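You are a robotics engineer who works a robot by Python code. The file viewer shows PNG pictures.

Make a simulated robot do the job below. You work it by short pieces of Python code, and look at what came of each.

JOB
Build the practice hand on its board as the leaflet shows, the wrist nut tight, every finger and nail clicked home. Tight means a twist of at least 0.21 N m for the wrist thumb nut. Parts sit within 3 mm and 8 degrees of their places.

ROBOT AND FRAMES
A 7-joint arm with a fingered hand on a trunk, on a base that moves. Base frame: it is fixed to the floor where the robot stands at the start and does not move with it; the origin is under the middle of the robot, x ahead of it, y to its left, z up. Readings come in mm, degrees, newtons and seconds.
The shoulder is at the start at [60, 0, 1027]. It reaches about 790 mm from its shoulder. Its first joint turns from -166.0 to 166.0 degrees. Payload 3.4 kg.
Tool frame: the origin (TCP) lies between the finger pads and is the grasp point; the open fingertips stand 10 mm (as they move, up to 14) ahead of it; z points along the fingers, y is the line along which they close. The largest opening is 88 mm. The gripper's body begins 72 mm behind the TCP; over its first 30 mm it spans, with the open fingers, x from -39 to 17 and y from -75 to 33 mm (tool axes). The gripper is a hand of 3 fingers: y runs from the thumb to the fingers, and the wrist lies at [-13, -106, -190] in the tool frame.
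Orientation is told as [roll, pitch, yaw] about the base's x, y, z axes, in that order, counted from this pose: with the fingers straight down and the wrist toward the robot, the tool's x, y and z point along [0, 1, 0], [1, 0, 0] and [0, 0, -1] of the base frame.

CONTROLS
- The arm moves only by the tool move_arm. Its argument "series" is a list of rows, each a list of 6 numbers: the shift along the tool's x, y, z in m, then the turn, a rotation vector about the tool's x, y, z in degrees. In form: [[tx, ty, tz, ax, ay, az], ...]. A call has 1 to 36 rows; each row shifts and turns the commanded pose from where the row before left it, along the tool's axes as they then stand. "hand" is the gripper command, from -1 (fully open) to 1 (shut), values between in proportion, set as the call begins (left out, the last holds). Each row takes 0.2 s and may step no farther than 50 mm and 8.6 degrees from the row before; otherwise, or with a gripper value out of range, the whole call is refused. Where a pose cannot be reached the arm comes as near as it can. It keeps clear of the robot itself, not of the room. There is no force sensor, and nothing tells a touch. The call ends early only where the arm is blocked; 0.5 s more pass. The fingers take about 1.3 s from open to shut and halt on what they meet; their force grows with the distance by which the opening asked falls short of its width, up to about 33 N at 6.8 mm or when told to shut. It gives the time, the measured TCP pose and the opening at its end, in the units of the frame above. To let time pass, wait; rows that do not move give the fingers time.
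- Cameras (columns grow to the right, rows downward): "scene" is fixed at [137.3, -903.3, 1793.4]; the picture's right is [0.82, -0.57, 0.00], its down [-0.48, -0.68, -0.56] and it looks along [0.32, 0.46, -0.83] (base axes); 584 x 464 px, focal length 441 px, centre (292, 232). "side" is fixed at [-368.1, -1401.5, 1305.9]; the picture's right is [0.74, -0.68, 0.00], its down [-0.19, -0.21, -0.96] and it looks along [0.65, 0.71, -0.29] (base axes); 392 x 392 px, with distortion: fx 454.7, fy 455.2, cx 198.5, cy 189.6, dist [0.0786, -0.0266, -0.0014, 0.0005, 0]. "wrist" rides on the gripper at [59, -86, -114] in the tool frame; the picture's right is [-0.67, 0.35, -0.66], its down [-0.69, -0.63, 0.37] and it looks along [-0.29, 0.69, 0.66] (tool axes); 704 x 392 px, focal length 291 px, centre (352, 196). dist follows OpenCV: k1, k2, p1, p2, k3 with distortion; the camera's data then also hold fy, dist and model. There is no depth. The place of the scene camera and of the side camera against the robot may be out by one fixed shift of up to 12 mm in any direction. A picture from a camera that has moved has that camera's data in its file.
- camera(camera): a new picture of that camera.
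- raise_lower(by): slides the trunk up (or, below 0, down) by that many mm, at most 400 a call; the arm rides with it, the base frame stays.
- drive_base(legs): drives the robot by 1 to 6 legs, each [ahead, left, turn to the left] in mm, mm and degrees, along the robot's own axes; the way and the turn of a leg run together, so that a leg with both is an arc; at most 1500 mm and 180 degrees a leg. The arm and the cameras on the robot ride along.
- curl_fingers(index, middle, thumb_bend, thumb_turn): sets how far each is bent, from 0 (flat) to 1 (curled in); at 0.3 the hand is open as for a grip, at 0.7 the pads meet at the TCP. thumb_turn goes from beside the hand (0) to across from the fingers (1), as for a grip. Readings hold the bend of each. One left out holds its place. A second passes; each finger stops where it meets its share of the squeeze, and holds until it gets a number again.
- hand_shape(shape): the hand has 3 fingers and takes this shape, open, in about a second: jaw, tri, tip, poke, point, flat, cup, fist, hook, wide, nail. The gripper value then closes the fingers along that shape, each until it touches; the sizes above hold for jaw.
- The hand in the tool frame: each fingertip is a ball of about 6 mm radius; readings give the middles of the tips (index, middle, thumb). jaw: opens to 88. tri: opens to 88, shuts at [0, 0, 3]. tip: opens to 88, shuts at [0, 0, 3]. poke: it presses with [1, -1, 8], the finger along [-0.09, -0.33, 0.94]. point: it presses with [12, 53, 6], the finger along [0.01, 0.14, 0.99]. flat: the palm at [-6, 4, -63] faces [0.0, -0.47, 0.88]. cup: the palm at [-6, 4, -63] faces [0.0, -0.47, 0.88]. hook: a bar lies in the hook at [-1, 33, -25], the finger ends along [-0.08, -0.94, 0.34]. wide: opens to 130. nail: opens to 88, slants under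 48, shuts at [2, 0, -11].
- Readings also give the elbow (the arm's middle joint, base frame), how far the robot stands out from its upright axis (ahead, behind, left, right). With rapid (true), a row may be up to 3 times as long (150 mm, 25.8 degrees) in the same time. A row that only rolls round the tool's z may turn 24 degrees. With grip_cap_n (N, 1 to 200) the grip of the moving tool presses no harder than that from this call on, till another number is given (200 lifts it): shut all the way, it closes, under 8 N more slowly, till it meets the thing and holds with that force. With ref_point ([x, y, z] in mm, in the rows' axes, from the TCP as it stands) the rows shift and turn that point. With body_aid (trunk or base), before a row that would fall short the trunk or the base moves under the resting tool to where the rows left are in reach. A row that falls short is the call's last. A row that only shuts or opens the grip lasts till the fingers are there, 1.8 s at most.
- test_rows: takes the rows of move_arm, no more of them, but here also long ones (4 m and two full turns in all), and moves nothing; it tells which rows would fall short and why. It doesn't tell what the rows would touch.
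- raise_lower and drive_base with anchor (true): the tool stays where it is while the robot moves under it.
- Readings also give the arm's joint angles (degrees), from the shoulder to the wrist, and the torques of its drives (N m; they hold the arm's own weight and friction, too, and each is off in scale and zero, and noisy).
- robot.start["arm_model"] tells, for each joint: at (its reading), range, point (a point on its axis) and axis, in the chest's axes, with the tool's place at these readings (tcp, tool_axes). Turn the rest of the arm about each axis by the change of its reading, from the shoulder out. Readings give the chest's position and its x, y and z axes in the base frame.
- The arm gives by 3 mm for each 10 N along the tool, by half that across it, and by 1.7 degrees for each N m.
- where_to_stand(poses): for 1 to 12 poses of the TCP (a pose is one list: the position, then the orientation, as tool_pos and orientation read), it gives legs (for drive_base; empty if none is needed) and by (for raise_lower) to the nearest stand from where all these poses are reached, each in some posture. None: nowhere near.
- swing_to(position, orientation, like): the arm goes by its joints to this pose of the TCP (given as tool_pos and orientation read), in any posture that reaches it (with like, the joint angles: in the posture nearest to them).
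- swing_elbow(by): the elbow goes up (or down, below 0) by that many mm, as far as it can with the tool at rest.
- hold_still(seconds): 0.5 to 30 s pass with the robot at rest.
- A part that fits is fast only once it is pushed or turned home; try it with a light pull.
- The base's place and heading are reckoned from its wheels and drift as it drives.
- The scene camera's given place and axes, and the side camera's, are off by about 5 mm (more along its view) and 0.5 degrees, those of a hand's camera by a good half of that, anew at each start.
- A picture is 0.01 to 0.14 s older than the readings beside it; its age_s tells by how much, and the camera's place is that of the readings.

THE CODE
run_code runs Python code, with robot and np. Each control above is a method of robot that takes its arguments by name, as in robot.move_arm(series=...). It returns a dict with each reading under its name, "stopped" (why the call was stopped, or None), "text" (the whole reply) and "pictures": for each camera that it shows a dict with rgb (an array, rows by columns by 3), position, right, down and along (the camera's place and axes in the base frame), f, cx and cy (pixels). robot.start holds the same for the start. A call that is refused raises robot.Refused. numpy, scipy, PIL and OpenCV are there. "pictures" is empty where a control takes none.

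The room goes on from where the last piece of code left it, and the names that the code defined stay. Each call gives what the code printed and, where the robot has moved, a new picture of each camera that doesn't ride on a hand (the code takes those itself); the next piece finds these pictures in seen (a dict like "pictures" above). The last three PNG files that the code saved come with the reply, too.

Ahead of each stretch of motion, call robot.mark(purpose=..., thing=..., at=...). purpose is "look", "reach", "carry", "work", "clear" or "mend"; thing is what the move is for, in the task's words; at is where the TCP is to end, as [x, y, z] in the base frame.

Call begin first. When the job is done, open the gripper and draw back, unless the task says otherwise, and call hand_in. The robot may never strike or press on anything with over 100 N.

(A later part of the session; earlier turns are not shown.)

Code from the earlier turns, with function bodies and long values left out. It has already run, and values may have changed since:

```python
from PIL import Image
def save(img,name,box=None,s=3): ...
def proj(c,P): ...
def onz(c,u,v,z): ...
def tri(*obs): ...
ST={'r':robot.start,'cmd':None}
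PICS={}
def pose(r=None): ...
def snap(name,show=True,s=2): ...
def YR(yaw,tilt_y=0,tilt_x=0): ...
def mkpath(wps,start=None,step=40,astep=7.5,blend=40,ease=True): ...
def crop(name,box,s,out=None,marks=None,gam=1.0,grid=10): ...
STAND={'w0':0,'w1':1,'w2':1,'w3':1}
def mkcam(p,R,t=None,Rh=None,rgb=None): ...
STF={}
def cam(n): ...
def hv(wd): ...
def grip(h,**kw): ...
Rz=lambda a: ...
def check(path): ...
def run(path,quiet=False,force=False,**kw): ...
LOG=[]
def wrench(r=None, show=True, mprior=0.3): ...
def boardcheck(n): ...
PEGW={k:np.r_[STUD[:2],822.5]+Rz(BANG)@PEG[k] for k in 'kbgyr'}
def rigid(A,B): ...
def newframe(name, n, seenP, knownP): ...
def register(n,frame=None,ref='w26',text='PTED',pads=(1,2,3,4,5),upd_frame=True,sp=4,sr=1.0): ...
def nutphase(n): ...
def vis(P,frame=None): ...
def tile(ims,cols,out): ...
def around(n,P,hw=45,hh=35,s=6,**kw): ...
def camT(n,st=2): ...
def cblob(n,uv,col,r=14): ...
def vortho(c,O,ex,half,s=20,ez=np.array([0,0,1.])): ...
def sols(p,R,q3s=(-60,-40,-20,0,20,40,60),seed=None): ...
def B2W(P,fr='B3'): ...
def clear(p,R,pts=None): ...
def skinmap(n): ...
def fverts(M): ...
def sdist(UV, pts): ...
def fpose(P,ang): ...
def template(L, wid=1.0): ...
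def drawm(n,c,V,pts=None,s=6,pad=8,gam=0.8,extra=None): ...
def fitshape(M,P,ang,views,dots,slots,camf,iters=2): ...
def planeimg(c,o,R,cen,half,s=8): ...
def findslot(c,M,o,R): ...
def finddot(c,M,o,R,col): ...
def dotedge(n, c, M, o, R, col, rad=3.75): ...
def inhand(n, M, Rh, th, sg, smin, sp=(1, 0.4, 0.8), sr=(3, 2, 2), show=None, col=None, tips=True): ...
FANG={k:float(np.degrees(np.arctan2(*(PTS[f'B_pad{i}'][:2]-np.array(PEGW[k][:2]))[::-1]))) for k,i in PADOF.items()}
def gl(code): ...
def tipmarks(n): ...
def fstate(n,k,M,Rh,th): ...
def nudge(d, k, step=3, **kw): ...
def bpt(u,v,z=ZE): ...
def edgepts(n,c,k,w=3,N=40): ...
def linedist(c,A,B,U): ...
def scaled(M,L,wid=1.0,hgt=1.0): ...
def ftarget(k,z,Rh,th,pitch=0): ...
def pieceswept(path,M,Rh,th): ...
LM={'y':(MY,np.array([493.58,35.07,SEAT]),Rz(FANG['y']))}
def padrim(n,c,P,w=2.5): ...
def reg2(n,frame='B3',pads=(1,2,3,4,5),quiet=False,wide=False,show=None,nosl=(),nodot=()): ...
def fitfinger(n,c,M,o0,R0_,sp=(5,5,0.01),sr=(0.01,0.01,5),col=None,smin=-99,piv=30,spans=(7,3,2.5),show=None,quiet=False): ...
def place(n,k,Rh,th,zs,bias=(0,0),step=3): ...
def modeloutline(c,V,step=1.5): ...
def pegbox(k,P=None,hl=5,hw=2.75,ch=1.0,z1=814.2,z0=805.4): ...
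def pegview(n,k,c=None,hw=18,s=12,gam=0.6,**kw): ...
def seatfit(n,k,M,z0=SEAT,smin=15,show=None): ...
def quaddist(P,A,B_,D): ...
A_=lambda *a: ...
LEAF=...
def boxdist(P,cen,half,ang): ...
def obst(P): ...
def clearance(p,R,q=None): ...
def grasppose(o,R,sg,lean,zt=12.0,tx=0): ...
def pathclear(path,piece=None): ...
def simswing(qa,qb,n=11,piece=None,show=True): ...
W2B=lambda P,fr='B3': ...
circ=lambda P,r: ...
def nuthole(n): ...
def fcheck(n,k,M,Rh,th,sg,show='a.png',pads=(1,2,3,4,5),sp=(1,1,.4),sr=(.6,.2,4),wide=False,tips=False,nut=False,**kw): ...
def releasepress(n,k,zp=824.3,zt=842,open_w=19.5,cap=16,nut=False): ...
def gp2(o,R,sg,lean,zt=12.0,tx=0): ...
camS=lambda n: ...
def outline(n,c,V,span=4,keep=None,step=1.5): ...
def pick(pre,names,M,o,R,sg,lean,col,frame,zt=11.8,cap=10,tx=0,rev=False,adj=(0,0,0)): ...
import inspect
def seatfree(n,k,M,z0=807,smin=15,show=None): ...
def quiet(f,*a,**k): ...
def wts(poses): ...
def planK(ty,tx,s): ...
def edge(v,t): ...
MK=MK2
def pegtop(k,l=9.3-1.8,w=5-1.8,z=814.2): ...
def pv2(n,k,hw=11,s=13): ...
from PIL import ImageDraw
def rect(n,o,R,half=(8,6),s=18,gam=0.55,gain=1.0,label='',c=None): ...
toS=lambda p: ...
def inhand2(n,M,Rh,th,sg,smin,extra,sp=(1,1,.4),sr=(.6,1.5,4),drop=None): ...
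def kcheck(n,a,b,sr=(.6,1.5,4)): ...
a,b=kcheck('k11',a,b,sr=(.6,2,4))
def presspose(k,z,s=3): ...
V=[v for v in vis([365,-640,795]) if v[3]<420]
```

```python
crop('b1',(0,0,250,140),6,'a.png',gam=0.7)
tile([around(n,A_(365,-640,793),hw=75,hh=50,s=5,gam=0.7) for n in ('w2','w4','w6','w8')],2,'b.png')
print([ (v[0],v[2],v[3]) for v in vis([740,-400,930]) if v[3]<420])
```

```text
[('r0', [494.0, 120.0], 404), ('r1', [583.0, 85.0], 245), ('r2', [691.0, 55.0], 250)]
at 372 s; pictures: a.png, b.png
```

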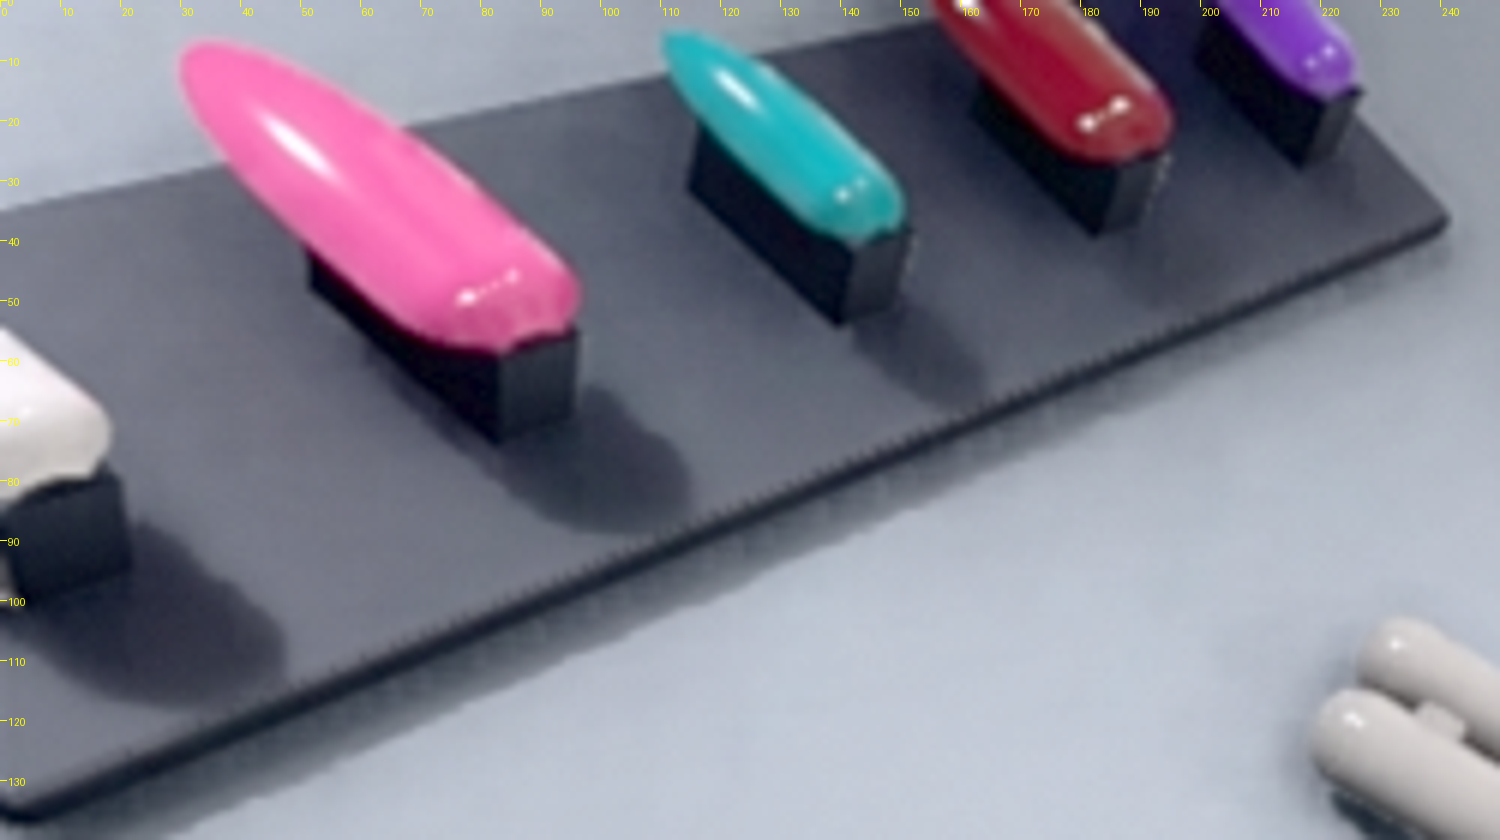

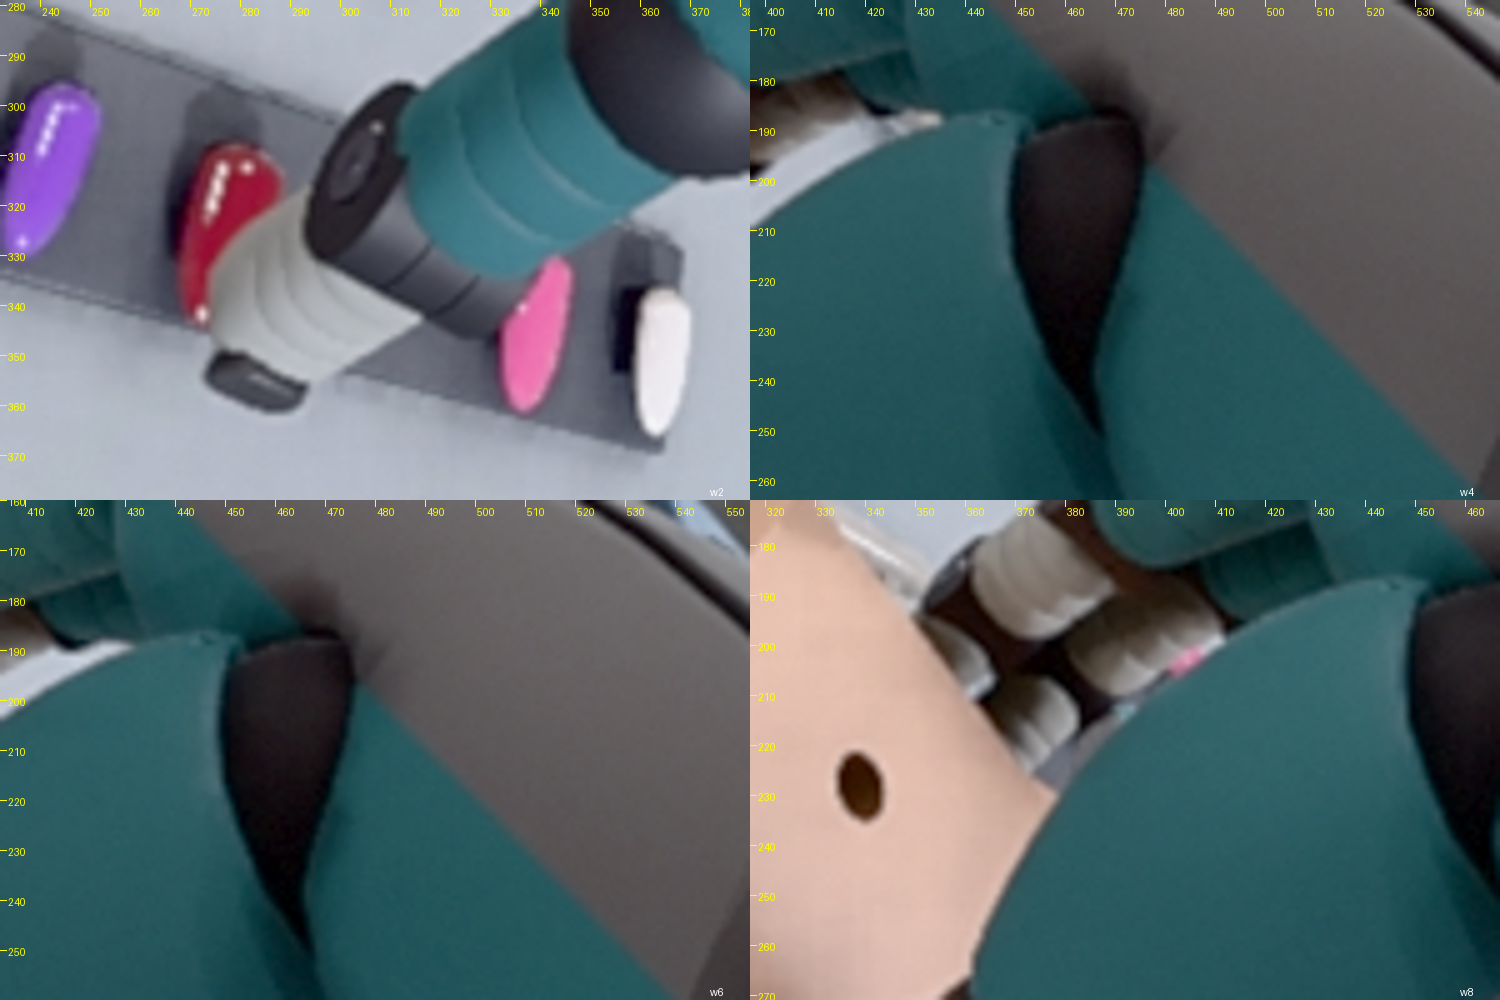

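```python
h=LEAF['handleaf'];Pl=lambda u,v:h[0]+u*(h[1]-h[0])+v*(h[2]-h[0])
V=sorted(vis(Pl(0.25,0.38)),key=lambda v:v[3]);print([(v[0],v[2],v[3]) for v in V[:20]])
ex=(h[1]-h[0])/np.linalg.norm(h[1]-h[0]);ey=(h[2]-h[0])/np.linalg.norm(h[2]-h[0]);Rl=np.c_[ex,ey,np.cross(ex,ey)]
ims=[]
for v in V[:12]:
    I,_=planeimg(cam(v[0]),Pl(0.17,0.25),Rl,[0,0,0],(80,70),2.3);im=Image.fromarray(np.clip(I,0,255)[::-1].astype(np.uint8));ImageDraw.Draw(im).text((2,2),v[0],fill=(255,0,0));ims.append(im)
tile(ims,4,'a.png')
```

```text
[('r1', [552.0, 140.0], 310), ('r2', [625.0, 127.0], 310), ('r3', [645.0, 142.0], 335), ('w19', [539.0, 68.0], 413), ('w20', [539.0, 68.0], 414), ('w18', [498.0, 95.0], 422), ('b3', [535.0, 55.0], 429), ('k5', [561.0, 103.0], 442), ('k6', [561.0, 103.0], 442), ('k4', [530.0, 116.0], 447), ('r0', [492.0, 166.0], 453), ('b2', [540.0, 59.0], 459), ('g1', [484.0, 22.0], 463), ('b1', [497.0, 92.0], 466), ('g3', [518.0, 21.0], 471), ('w17', [448.0, 116.0], 551), ('w16', [454.0, 62.0], 608), ('n3', [672.0, 386.0], 610), ('n4', [634.0, 300.0], 618), ('w25', [597.0, 216.0], 622)]
at 372 s; pictures: a.png
```

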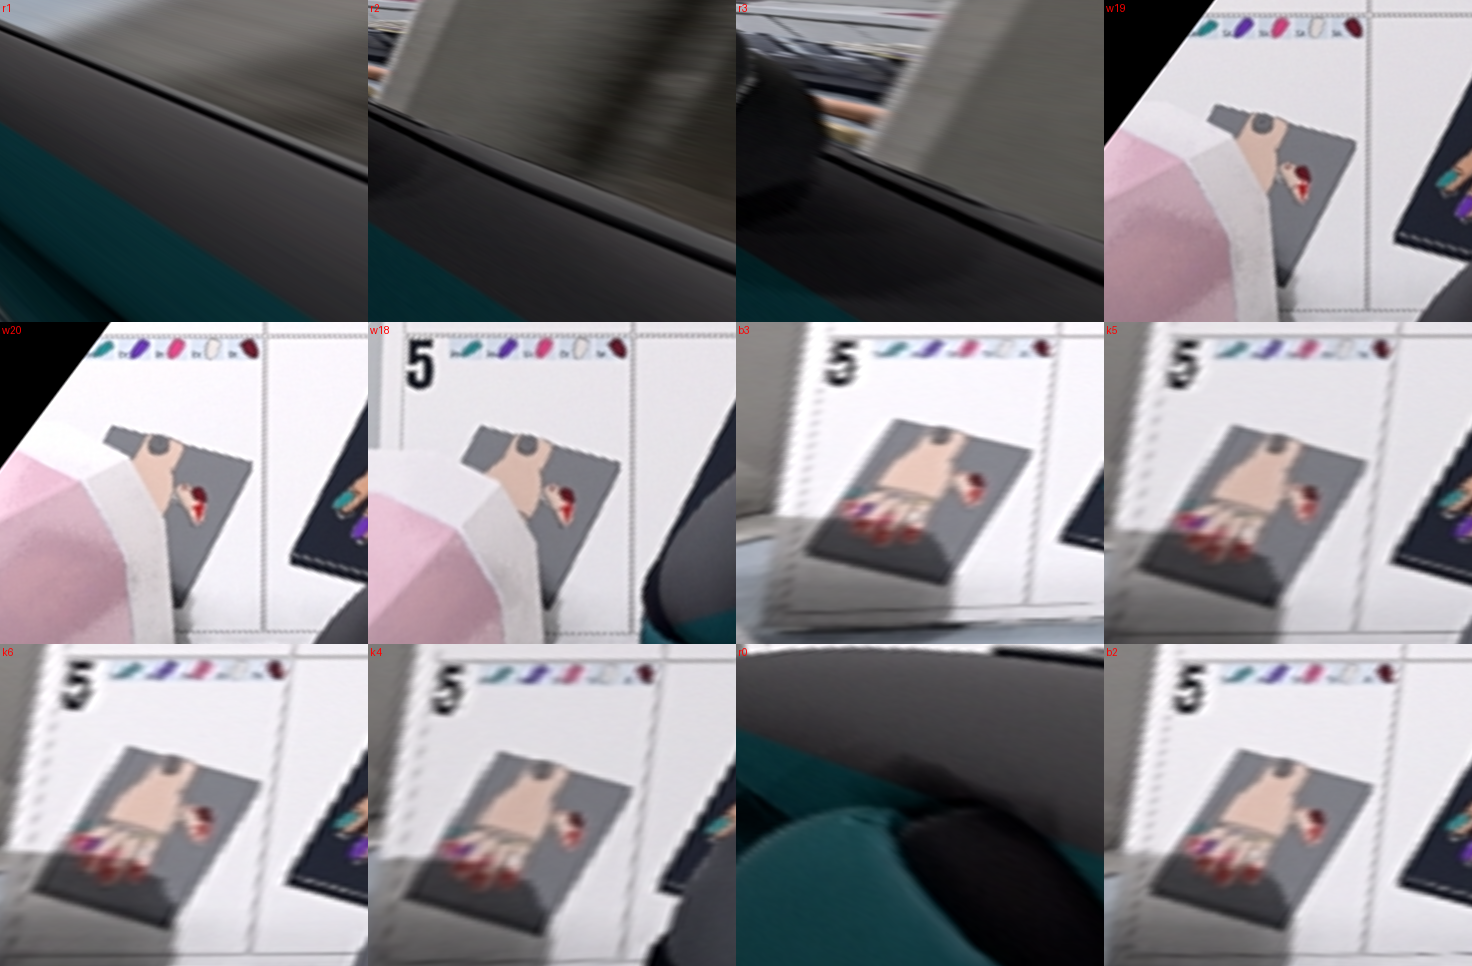

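```python
c=cam('b1')
BL={'pink':[(51.5,48.5),(83,74),(96,68.5)],'teal':[(114.5,32),(139.5,54),(149.5,50)],'red':[(161.5,20),(183,39.5),(191.5,36)],'purple':[(199,11),(217,27.5),(224,24)]}
HB={}
for k,v in BL.items():
    P=np.array([onz(c,*u,781.4) for u in v]);d=P[0]-P[1];w=P[2]-P[1];cen=P[1]+d/2+w/2;HB[k]=cen
    print(k,cen,'len %.1f wid %.1f ang %.1f'%(np.linalg.norm(d),np.linalg.norm(w),np.degrees(np.arctan2(d[1],d[0]))))
def height(c,ub,ut,z0=781.4):
    P=onz(c,*ub,z0);zs=np.linspace(z0,z0+25,251);e=[np.linalg.norm(proj(c,np.r_[P[:2],z])-ut) for z in zs];return zs[np.argmin(e)],min(e)
print(height(c,(96,68.5),(96.3,54.5)),height(c,(149.5,50),(151.5,37)),height(c,(224,24),(227,14.5)),height(c,(22,94),(19.5,78.5)))
print([onz(c,*u,781.4) for u in ((4,100.5),(22,94))])
for z in (793,796):
    print(z,'pink tip',Rz(-164)@(onz(c,31,8.5,z)-HB['pink']),'teal tip',Rz(-164)@(onz(c,111,6,z)-HB['teal']))
for k,P in HB.items():
    R=YR(74);print(k,wts([(P+[0,0,15],R)]));sols(P+[0,0,15],R,(-20,0,20))
```

```text
pink [ 352.4 -673.5  781.4] len 17.8 wid 8.3 ang 163.2
teal [ 364.6 -637.5  781.4] len 17.5 wid 8.3 ang 163.5
red [ 377.1 -601.5  781.4] len 17.6 wid 9.2 ang 165.6
purple [ 389.6 -565.1  781.4] len 16.7 wid 10.1 ang 168.3
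(np.float64(793.1999999999999), np.float64(1.1477397447141595)) (np.float64(793.1), np.float64(1.4693419642715846)) (np.float64(791.3), np.float64(1.3462879837024342)) (np.float64(793.5), np.float64(0.09004158955792997))
[array([ 347.3, -715.9,  781.4]), array([ 349.6, -708.6,  781.4])]
793 pink tip [22.8  0.1 11.6] teal tip [16.3 -0.2 11.6]
796 pink tip [20.5  2.1 14.6] teal tip [14.1  2.5 14.6]
pink legs: []
by: 0.0
    [  46.   34.  -20.  115.   36.   69. -164.] margin 8 elbow [ 286. -582. 1223.]
    [  64.   32.    0.  115.   26.   65. -156.] margin 16 elbow [ 249. -600. 1227.]
    [  82.   34.   20.  115.   15.   62. -147.] margin 25 elbow [ 211. -618. 1224.]
teal legs: []
by: 0.0
    [  41.   30.  -20.  122.   39.   66. -163.] margin 9 elbow [ 287. -563. 1234.]
    [  60.   28.    0.  122.   30.   61. -155.] margin 17 elbow [ 253. -583. 1238.]
    [  78.   30.   20.  122.   20.   58. -147.] margin 25 elbow [ 219. -602. 1234.]
red legs: []
by: 0.0
    [  35.   27.  -20.  127.   42.   62. -161.] margin 11 elbow [ 288. -544. 1243.]
    [  54.   25.    0.  127.   34.   58. -155.] margin 17 elbow [ 258. -565. 1246.]
    [  74.   27.   20.  127.   25.   54. -147.] margin 20 elbow [ 229. -586. 1243.]
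purple legs: []
by: 0.0
    [  29.   24.  -20.  132.   47.   59. -159.] margin 13 elbow [ 288. -525. 1250.]
    [  48.   22.    0.  132.   39.   54. -153.] margin 15 elbow [ 263. -548. 1252.]
    [  68.   24.   20.  132.   30.   50. -146.] margin 15 elbow [ 238. -570. 1250.]
at 372 s; pictures: scene, side
```

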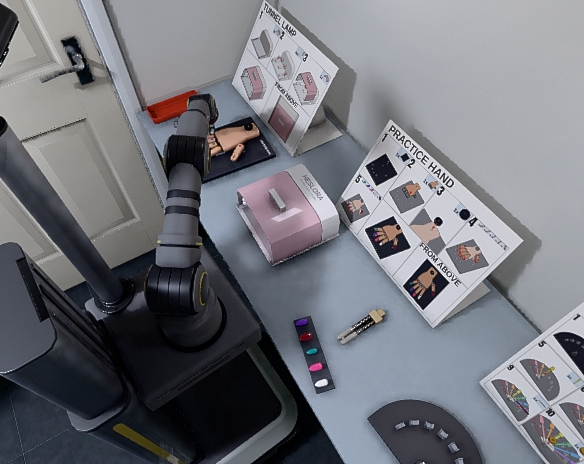

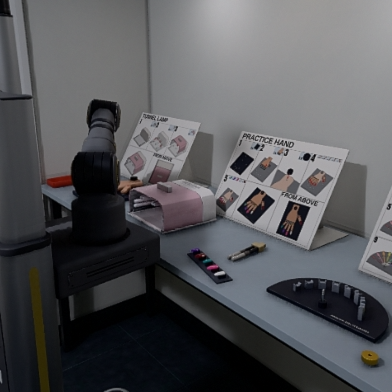

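```python
HB['white']=A_(340.1,-709.7,781.4);NA=162.0
c=cam('k12');pB,RB=c['tp'].copy(),c['tR'].copy()
def B2S(p,R=None):
    q=W2B(B2W(p),3);return q if R is None else (q,Rz(STF[3][2]-STF['B3'][2])@R)
p0,Rr=B2S(pB,RB)
RN=YR(NA-90);P1=HB['teal']+Rz(NA)@[-26,-4,0]+[0,0,56];print(P1)
wps=[(p0+[0,0,45],Rr),(A_(515,-60,940),YR(65)),(A_(515,-220,950),YR(67)),(A_(500,-430,945),YR(70)),(P1+[25,35,35],RN),(P1,RN)]
path=mkpath(wps,start=(p0+[0,0,14],Rr),step=47);ST['cmd']=(p0,Rr);print(len(path),pathclear(path),check([(p0+[0,0,14],Rr)]+path))
robot.mark(purpose='clear',thing='little finger',at=[float(x) for x in B2W(pB+[0,0,16])])
run([(p0+[0,0,4],Rr),(p0+[0,0,14],Rr)],quiet=True)
robot.mark(purpose='reach',thing='teal nail',at=[float(x) for x in B2W(HB['teal']+[0,0,17],3)])
run(path,hand=hv(24),grip_cap_n=10)
snap('tl0');STAND['tl0']=3;print(cam('tl0')['tp'])
```

```text
[ 390.5 -641.8  837.4]
20 [((34, 'tips', 'lamp'), [504.0, -369.0, 946.0]), ((35, 'tips', 'lamp'), [508.0, -323.0, 948.0]), ((36, 'tips', 'lamp'), [511.0, -278.0, 949.0])] (True, 'every row is in reach\nfingertips at the last pose, as now bent (base frame): [[382.0, -646.0, 837.0], [397.0, -650.0, 836.0], [392.0, -637.0, 839.0]]')
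t 378.3 pos [390.6, -644.2, 835.1] ori [-0.3, 0.9, 72.3] w 11.0 stop None | cmd [ 390.5 -641.8  837.4] [ 0.  0. 72.]
   q [70.2, 24.3, 15.1, 118.1, 24.6, 63.8, -143.2] tq [-0.43, -8.27, 0.79, -3.46, 0.25, 0.34, -0.02] chest [114.5, -452.7, 1023.4]
[ 390.8 -643.8  834.7]
at 378 s; pictures: scene, side, tl0.png
```

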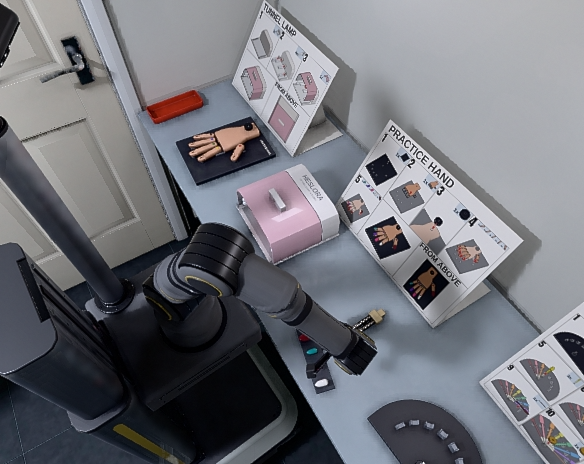

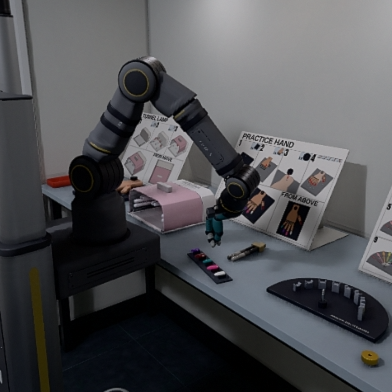

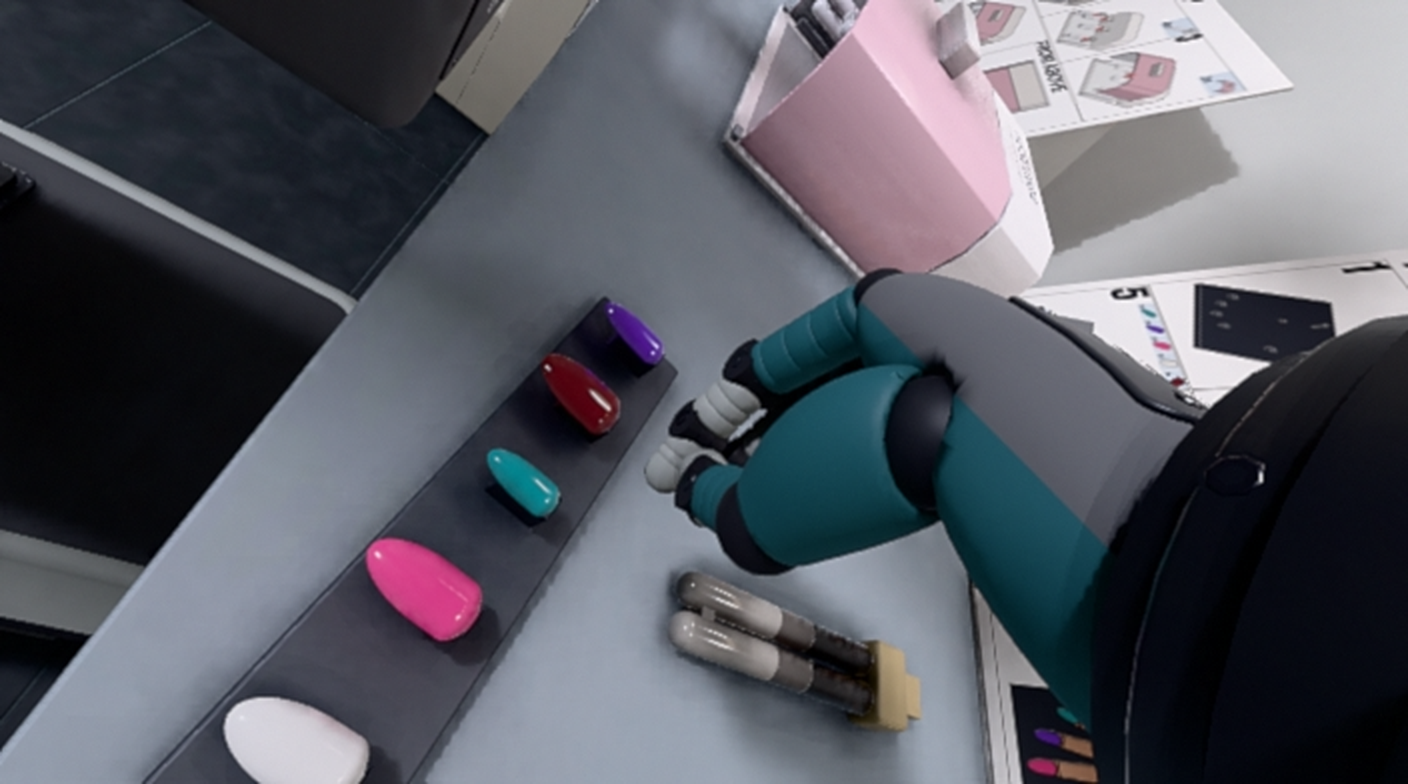

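```python
r=ST['r'];print(r['fingertips'],r['bend'],r['width'],r['shape'])
for l in LOG[-4:]: print(l['time_s'],l['fingertips'],l['bend'],l['width'])
tile([crop(n,(300,150,440,300),5,gam=0.7) for n in ('tl0','k12','k11p')],3,'a.png')
```

```text
[[6.1, 3.0, 0.3], [-8.6, 1.8, -4.3], [0.3, 6.9, -5.3]] [0.72, 0.74, 0.79, 1.0] 11.0 jaw
369.9 [[4.9, 4.3, 4.3], [-9.1, 2.1, 2.7], [0.7, -4.1, 1.7]] [0.7, 0.71, 0.7, 1.0] 0.0
371.9 [[7.4, -3.6, 0.3], [-8.8, -2.8, 0.4], [0.1, 7.7, -2.0]] [0.73, 0.73, 0.71, 1.0] 0.0
372.9 [[5.9, -2.3, 0.1], [-8.5, -4.1, 0.3], [-0.8, 7.5, -1.6]] [0.73, 0.74, 0.7, 1.0] 0.0
378.3 [[6.1, 3.0, 0.3], [-8.6, 1.8, -4.3], [0.3, 6.9, -5.3]] [0.72, 0.74, 0.79, 1.0] 11.0
at 378 s; pictures: none, as the robot has not moved
```

View /a.png

```text
The path /a.png does not exist. Please provide a valid path.
```

```python
tile([crop(n,(300,150,420,290),4,gam=0.7) for n in ('tl0','k12','k11p')],3,'b.png')
for l in LOG:
    if l['time_s']>300 and (l['width']<1): print(l['time_s'],l['fingertips'],l['bend'])
```

```text
301.6 [[3.3, -2.5, 2.4], [-9.9, 5.5, 4.4], [-2.8, 2.3, -0.4]] [0.72, 0.7, 0.7, 1.0]
328.6 [[6.9, 0.9, 3.2], [-8.9, 1.2, 2.9], [-1.0, -1.0, 0.6]] [0.71, 0.72, 0.7, 1.0]
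330.2 [[4.8, -1.3, 1.9], [-10.3, 1.7, 2.2], [-1.8, 0.9, 1.8]] [0.71, 0.72, 0.7, 1.0]
331.4 [[5.9, -1.7, 2.1], [-8.5, 0.4, 1.8], [-1.7, 1.7, -0.3]] [0.72, 0.72, 0.7, 1.0]
332.6 [[4.6, -0.7, 1.6], [-8.5, 0.4, 1.8], [-0.7, 2.6, 0.0]] [0.72, 0.72, 0.7, 1.0]
333.6 [[4.6, -0.7, 1.6], [-8.5, 0.4, 1.8], [-2.9, 2.7, 0.8]] [0.71, 0.71, 0.7, 1.0]
369.9 [[4.9, 4.3, 4.3], [-9.1, 2.1, 2.7], [0.7, -4.1, 1.7]] [0.7, 0.71, 0.7, 1.0]
371.9 [[7.4, -3.6, 0.3], [-8.8, -2.8, 0.4], [0.1, 7.7, -2.0]] [0.73, 0.73, 0.71, 1.0]
372.9 [[5.9, -2.3, 0.1], [-8.5, -4.1, 0.3], [-0.8, 7.5, -1.6]] [0.73, 0.74, 0.7, 1.0]
at 378 s; pictures: b.png
```

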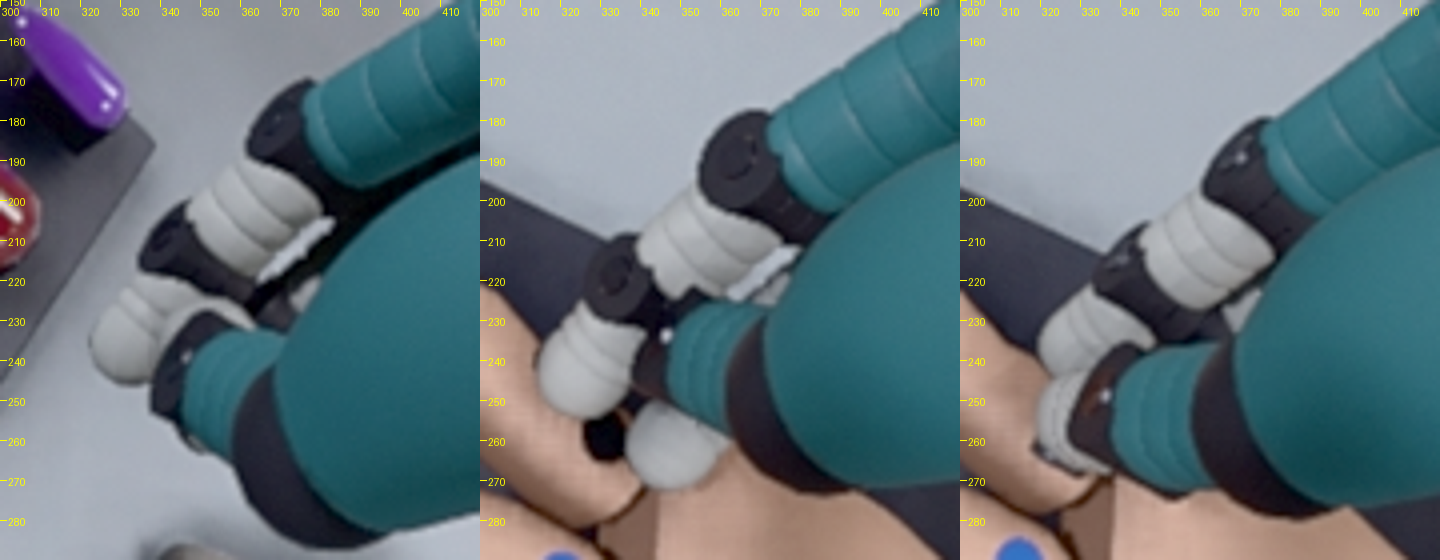

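```python
robot.mark(purpose='mend',thing='teal nail',at=[float(x) for x in pose()[0]])
r=grip(hv(50),grip_cap_n=200)
snap('tl1');STAND['tl1']=3
```

```text
t 379.6 pos [390.7, -644.3, 835.1] ori [-0.3, 0.9, 72.2] w 48.6 stop None | cmd [ 390.5 -641.8  837.4] [ 0.  0. 72.]
   q [70.3, 24.3, 15.1, 118.1, 24.6, 63.8, -143.2] tq [-0.29, -7.93, 0.67, -3.72, 0.2, 0.4, -0.02] chest [114.5, -452.7, 1023.4]
   tips [[4.5, 29.7, 2.8], [-9.7, 31.8, 2.9], [-0.2, -31.3, 2.2]] bend [0.48, 0.47, 0.49, 1.0]
at 380 s; pictures: scene, side, tl1.png
```

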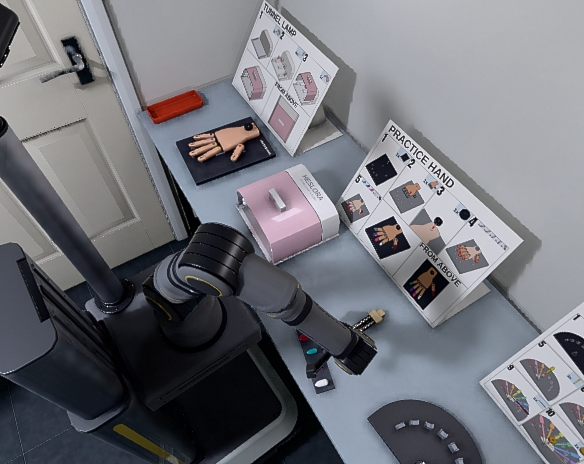

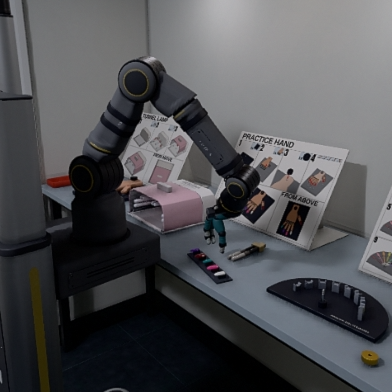

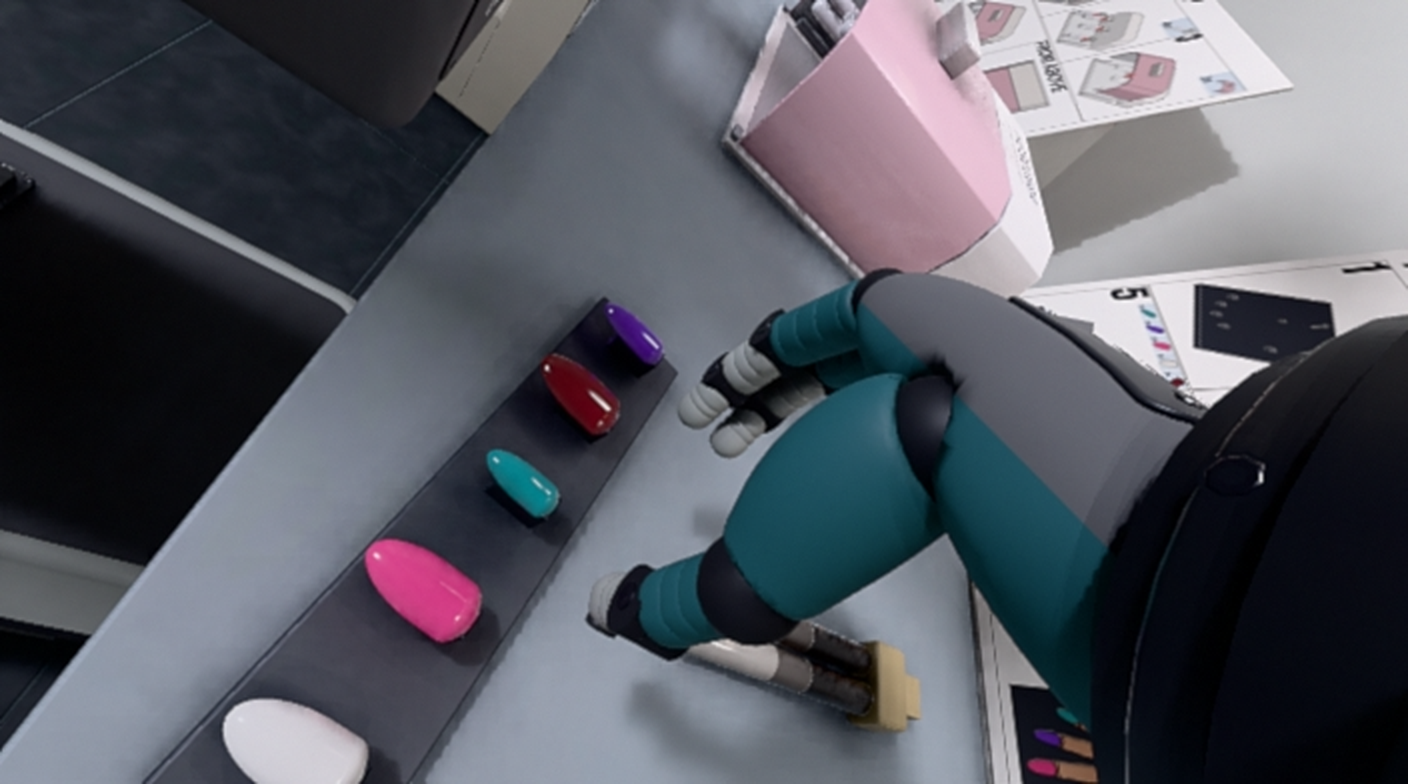

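```python
crop('tl1',(170,130,350,340),6,'a.png',gam=0.6)
crop('tl1',(225,210,295,275),16,'b.png',gam=0.5)
crop('b1',(100,0,165,60),16,'c.png',gam=0.6)
print(cam('tl1')['position'])
```

```text
[ 310.5 -707.1  951.8]
at 380 s; pictures: a.png, b.png, c.png
```

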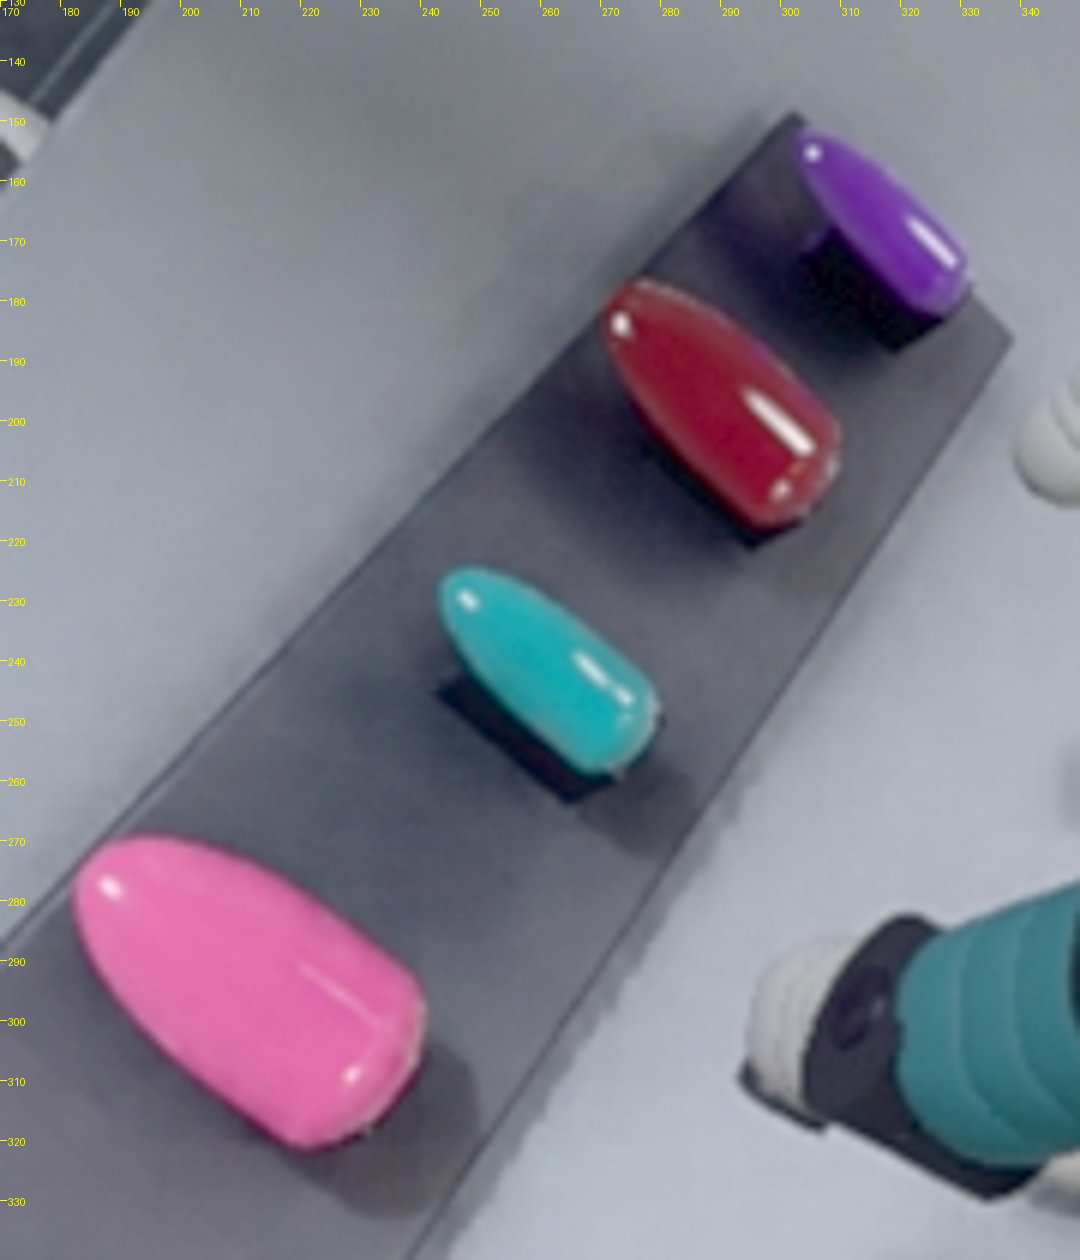

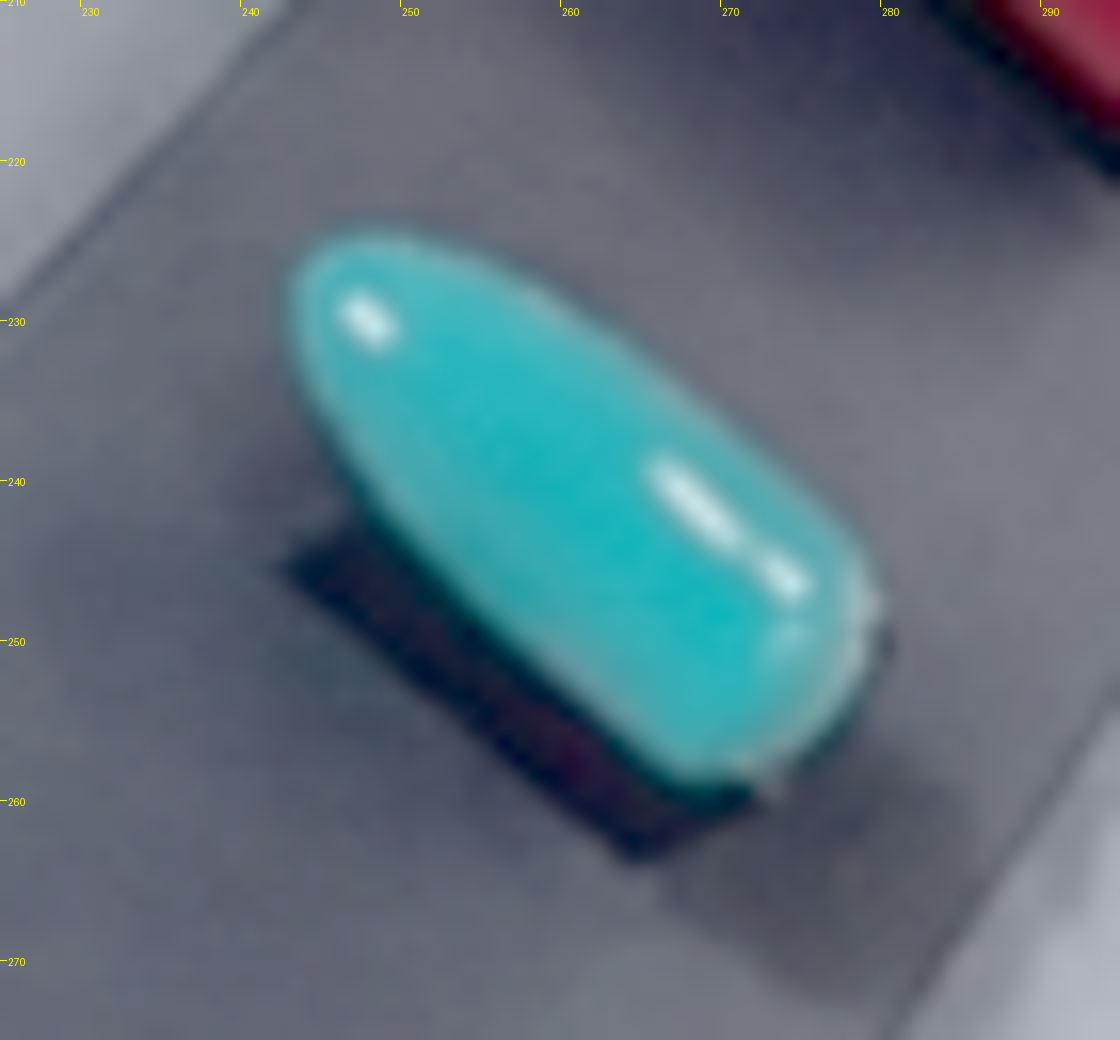

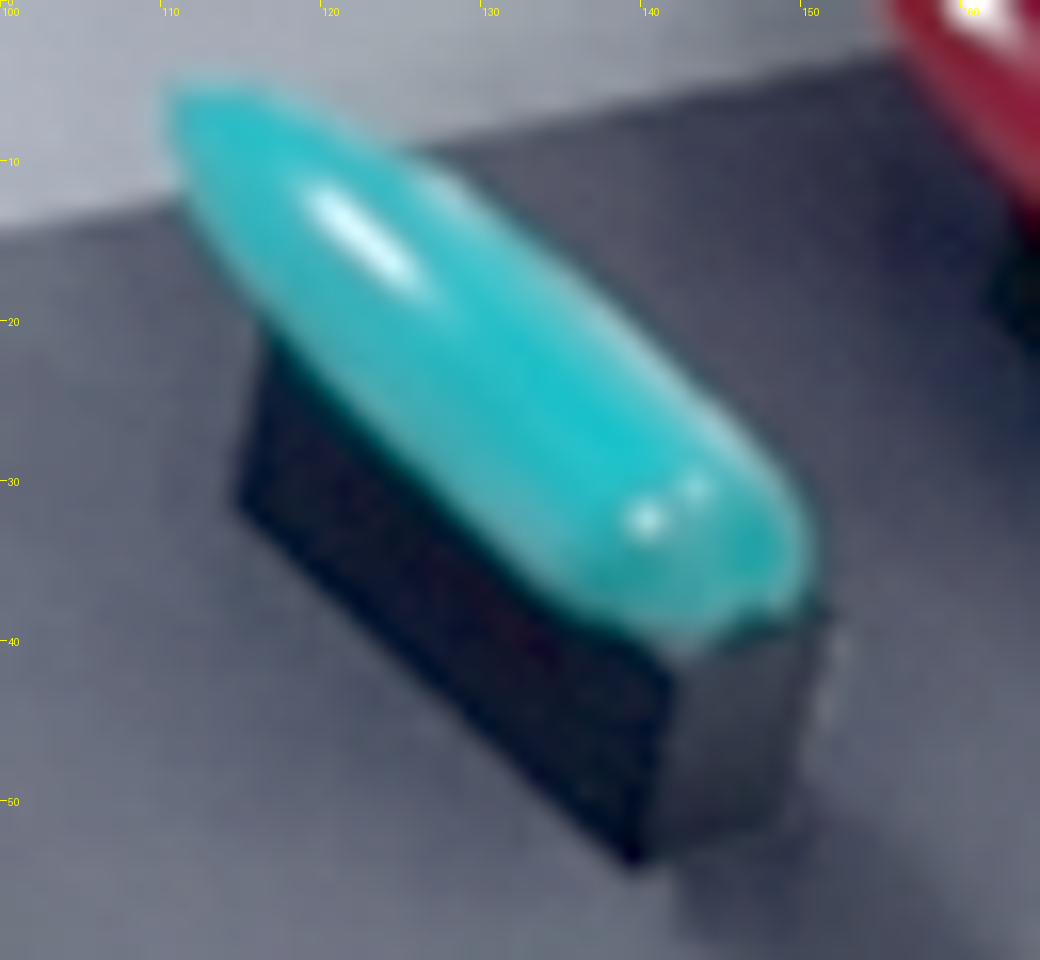

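```python
c=cam('tl1')
# strip corners and block corners in both pictures
for nm,u1,u2,z in (('strip rear corner',(339,186.3),(241.3,36),781.4),('teal foot front',(242.3,245.5),(114.5,31.7),781.4),('teal foot rear',(265,264),(139.7,54.5),781.4),('red foot rear',(295.5,221.8),(183,39.5),781.4),('purple foot rear',(319,189),(217,27.5),781.4),('teal top rear far',(280.7,250),(151.7,38),793.3),('teal top rear near',(272.7,260.3),(142,41.7),793.3)):
    print(nm,onz(c,*u1,z),onz(cam('b1'),*u2,z),tri((c,*u1),(cam('b1'),*u2)) if True else '')
print(onz(c,302.5,148.5,781.4))
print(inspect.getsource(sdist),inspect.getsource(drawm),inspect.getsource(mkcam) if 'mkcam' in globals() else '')
```

```text
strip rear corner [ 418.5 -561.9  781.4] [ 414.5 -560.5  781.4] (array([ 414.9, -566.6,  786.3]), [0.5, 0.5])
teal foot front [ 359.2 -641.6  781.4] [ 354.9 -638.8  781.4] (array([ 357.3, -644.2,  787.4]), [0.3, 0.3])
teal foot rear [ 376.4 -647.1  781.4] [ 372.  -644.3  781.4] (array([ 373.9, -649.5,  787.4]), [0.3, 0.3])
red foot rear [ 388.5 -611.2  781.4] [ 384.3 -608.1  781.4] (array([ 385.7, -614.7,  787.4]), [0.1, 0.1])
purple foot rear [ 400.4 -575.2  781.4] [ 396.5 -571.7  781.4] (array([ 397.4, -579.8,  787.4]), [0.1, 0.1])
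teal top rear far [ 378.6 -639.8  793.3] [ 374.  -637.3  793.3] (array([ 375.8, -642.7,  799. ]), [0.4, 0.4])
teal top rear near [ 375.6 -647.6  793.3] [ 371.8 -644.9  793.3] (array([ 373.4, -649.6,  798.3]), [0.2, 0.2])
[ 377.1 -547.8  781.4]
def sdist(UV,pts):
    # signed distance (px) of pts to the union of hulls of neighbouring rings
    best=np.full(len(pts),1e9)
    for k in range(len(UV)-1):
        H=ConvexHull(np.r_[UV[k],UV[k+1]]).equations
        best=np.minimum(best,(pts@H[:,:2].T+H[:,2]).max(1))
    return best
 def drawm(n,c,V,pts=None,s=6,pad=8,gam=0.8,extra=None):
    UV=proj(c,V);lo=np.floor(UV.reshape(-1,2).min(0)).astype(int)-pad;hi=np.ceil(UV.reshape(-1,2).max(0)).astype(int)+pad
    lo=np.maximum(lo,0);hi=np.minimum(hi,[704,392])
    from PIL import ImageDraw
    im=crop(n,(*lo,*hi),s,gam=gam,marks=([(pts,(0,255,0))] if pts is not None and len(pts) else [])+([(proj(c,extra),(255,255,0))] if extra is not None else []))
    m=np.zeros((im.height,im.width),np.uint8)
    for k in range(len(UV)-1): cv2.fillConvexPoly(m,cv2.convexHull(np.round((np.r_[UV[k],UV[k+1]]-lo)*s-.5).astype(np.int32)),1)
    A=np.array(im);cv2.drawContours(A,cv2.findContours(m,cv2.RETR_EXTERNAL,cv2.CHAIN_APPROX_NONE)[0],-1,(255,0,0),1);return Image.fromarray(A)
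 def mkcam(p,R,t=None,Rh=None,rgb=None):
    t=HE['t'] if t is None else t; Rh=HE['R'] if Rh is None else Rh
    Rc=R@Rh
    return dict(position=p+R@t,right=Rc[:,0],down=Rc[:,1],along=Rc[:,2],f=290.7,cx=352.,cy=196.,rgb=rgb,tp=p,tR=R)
at 380 s; pictures: none, as the robot has not moved
```

```python
tile([crop('tl0',(325,275,475,375),5,gam=0.8),crop('b1',(210,90,360,210),5,gam=0.8),crop('k4',(215,80,365,200),5,gam=0.8),crop('k4',(130,0,280,60),5,gam=0.6)],2,'a.png')
tile([crop('w2',(200,260,300,350),7,gam=0.6),crop('w2',(310,300,410,390),7,gam=0.6),crop('b1',(0,90,100,150),7,gam=0.6),crop('b1',(180,0,280,70),7,gam=0.6)],2,'b.png')
print([ (n,cam(n)['position'].round(0).tolist()) for n in ('k4','k5','b1','b0','b2','tl0','w2')])
```

```text
[('k4', [450.0, -813.0, 942.0]), ('k5', [448.0, -810.0, 908.0]), ('b1', [424.0, -814.0, 965.0]), ('b0', [467.0, -455.0, 1068.0]), ('b2', [426.0, -814.0, 908.0]), ('tl0', [310.0, -707.0, 952.0]), ('w2', [364.0, -463.0, 1066.0])]
at 380 s; pictures: a.png, b.png
```

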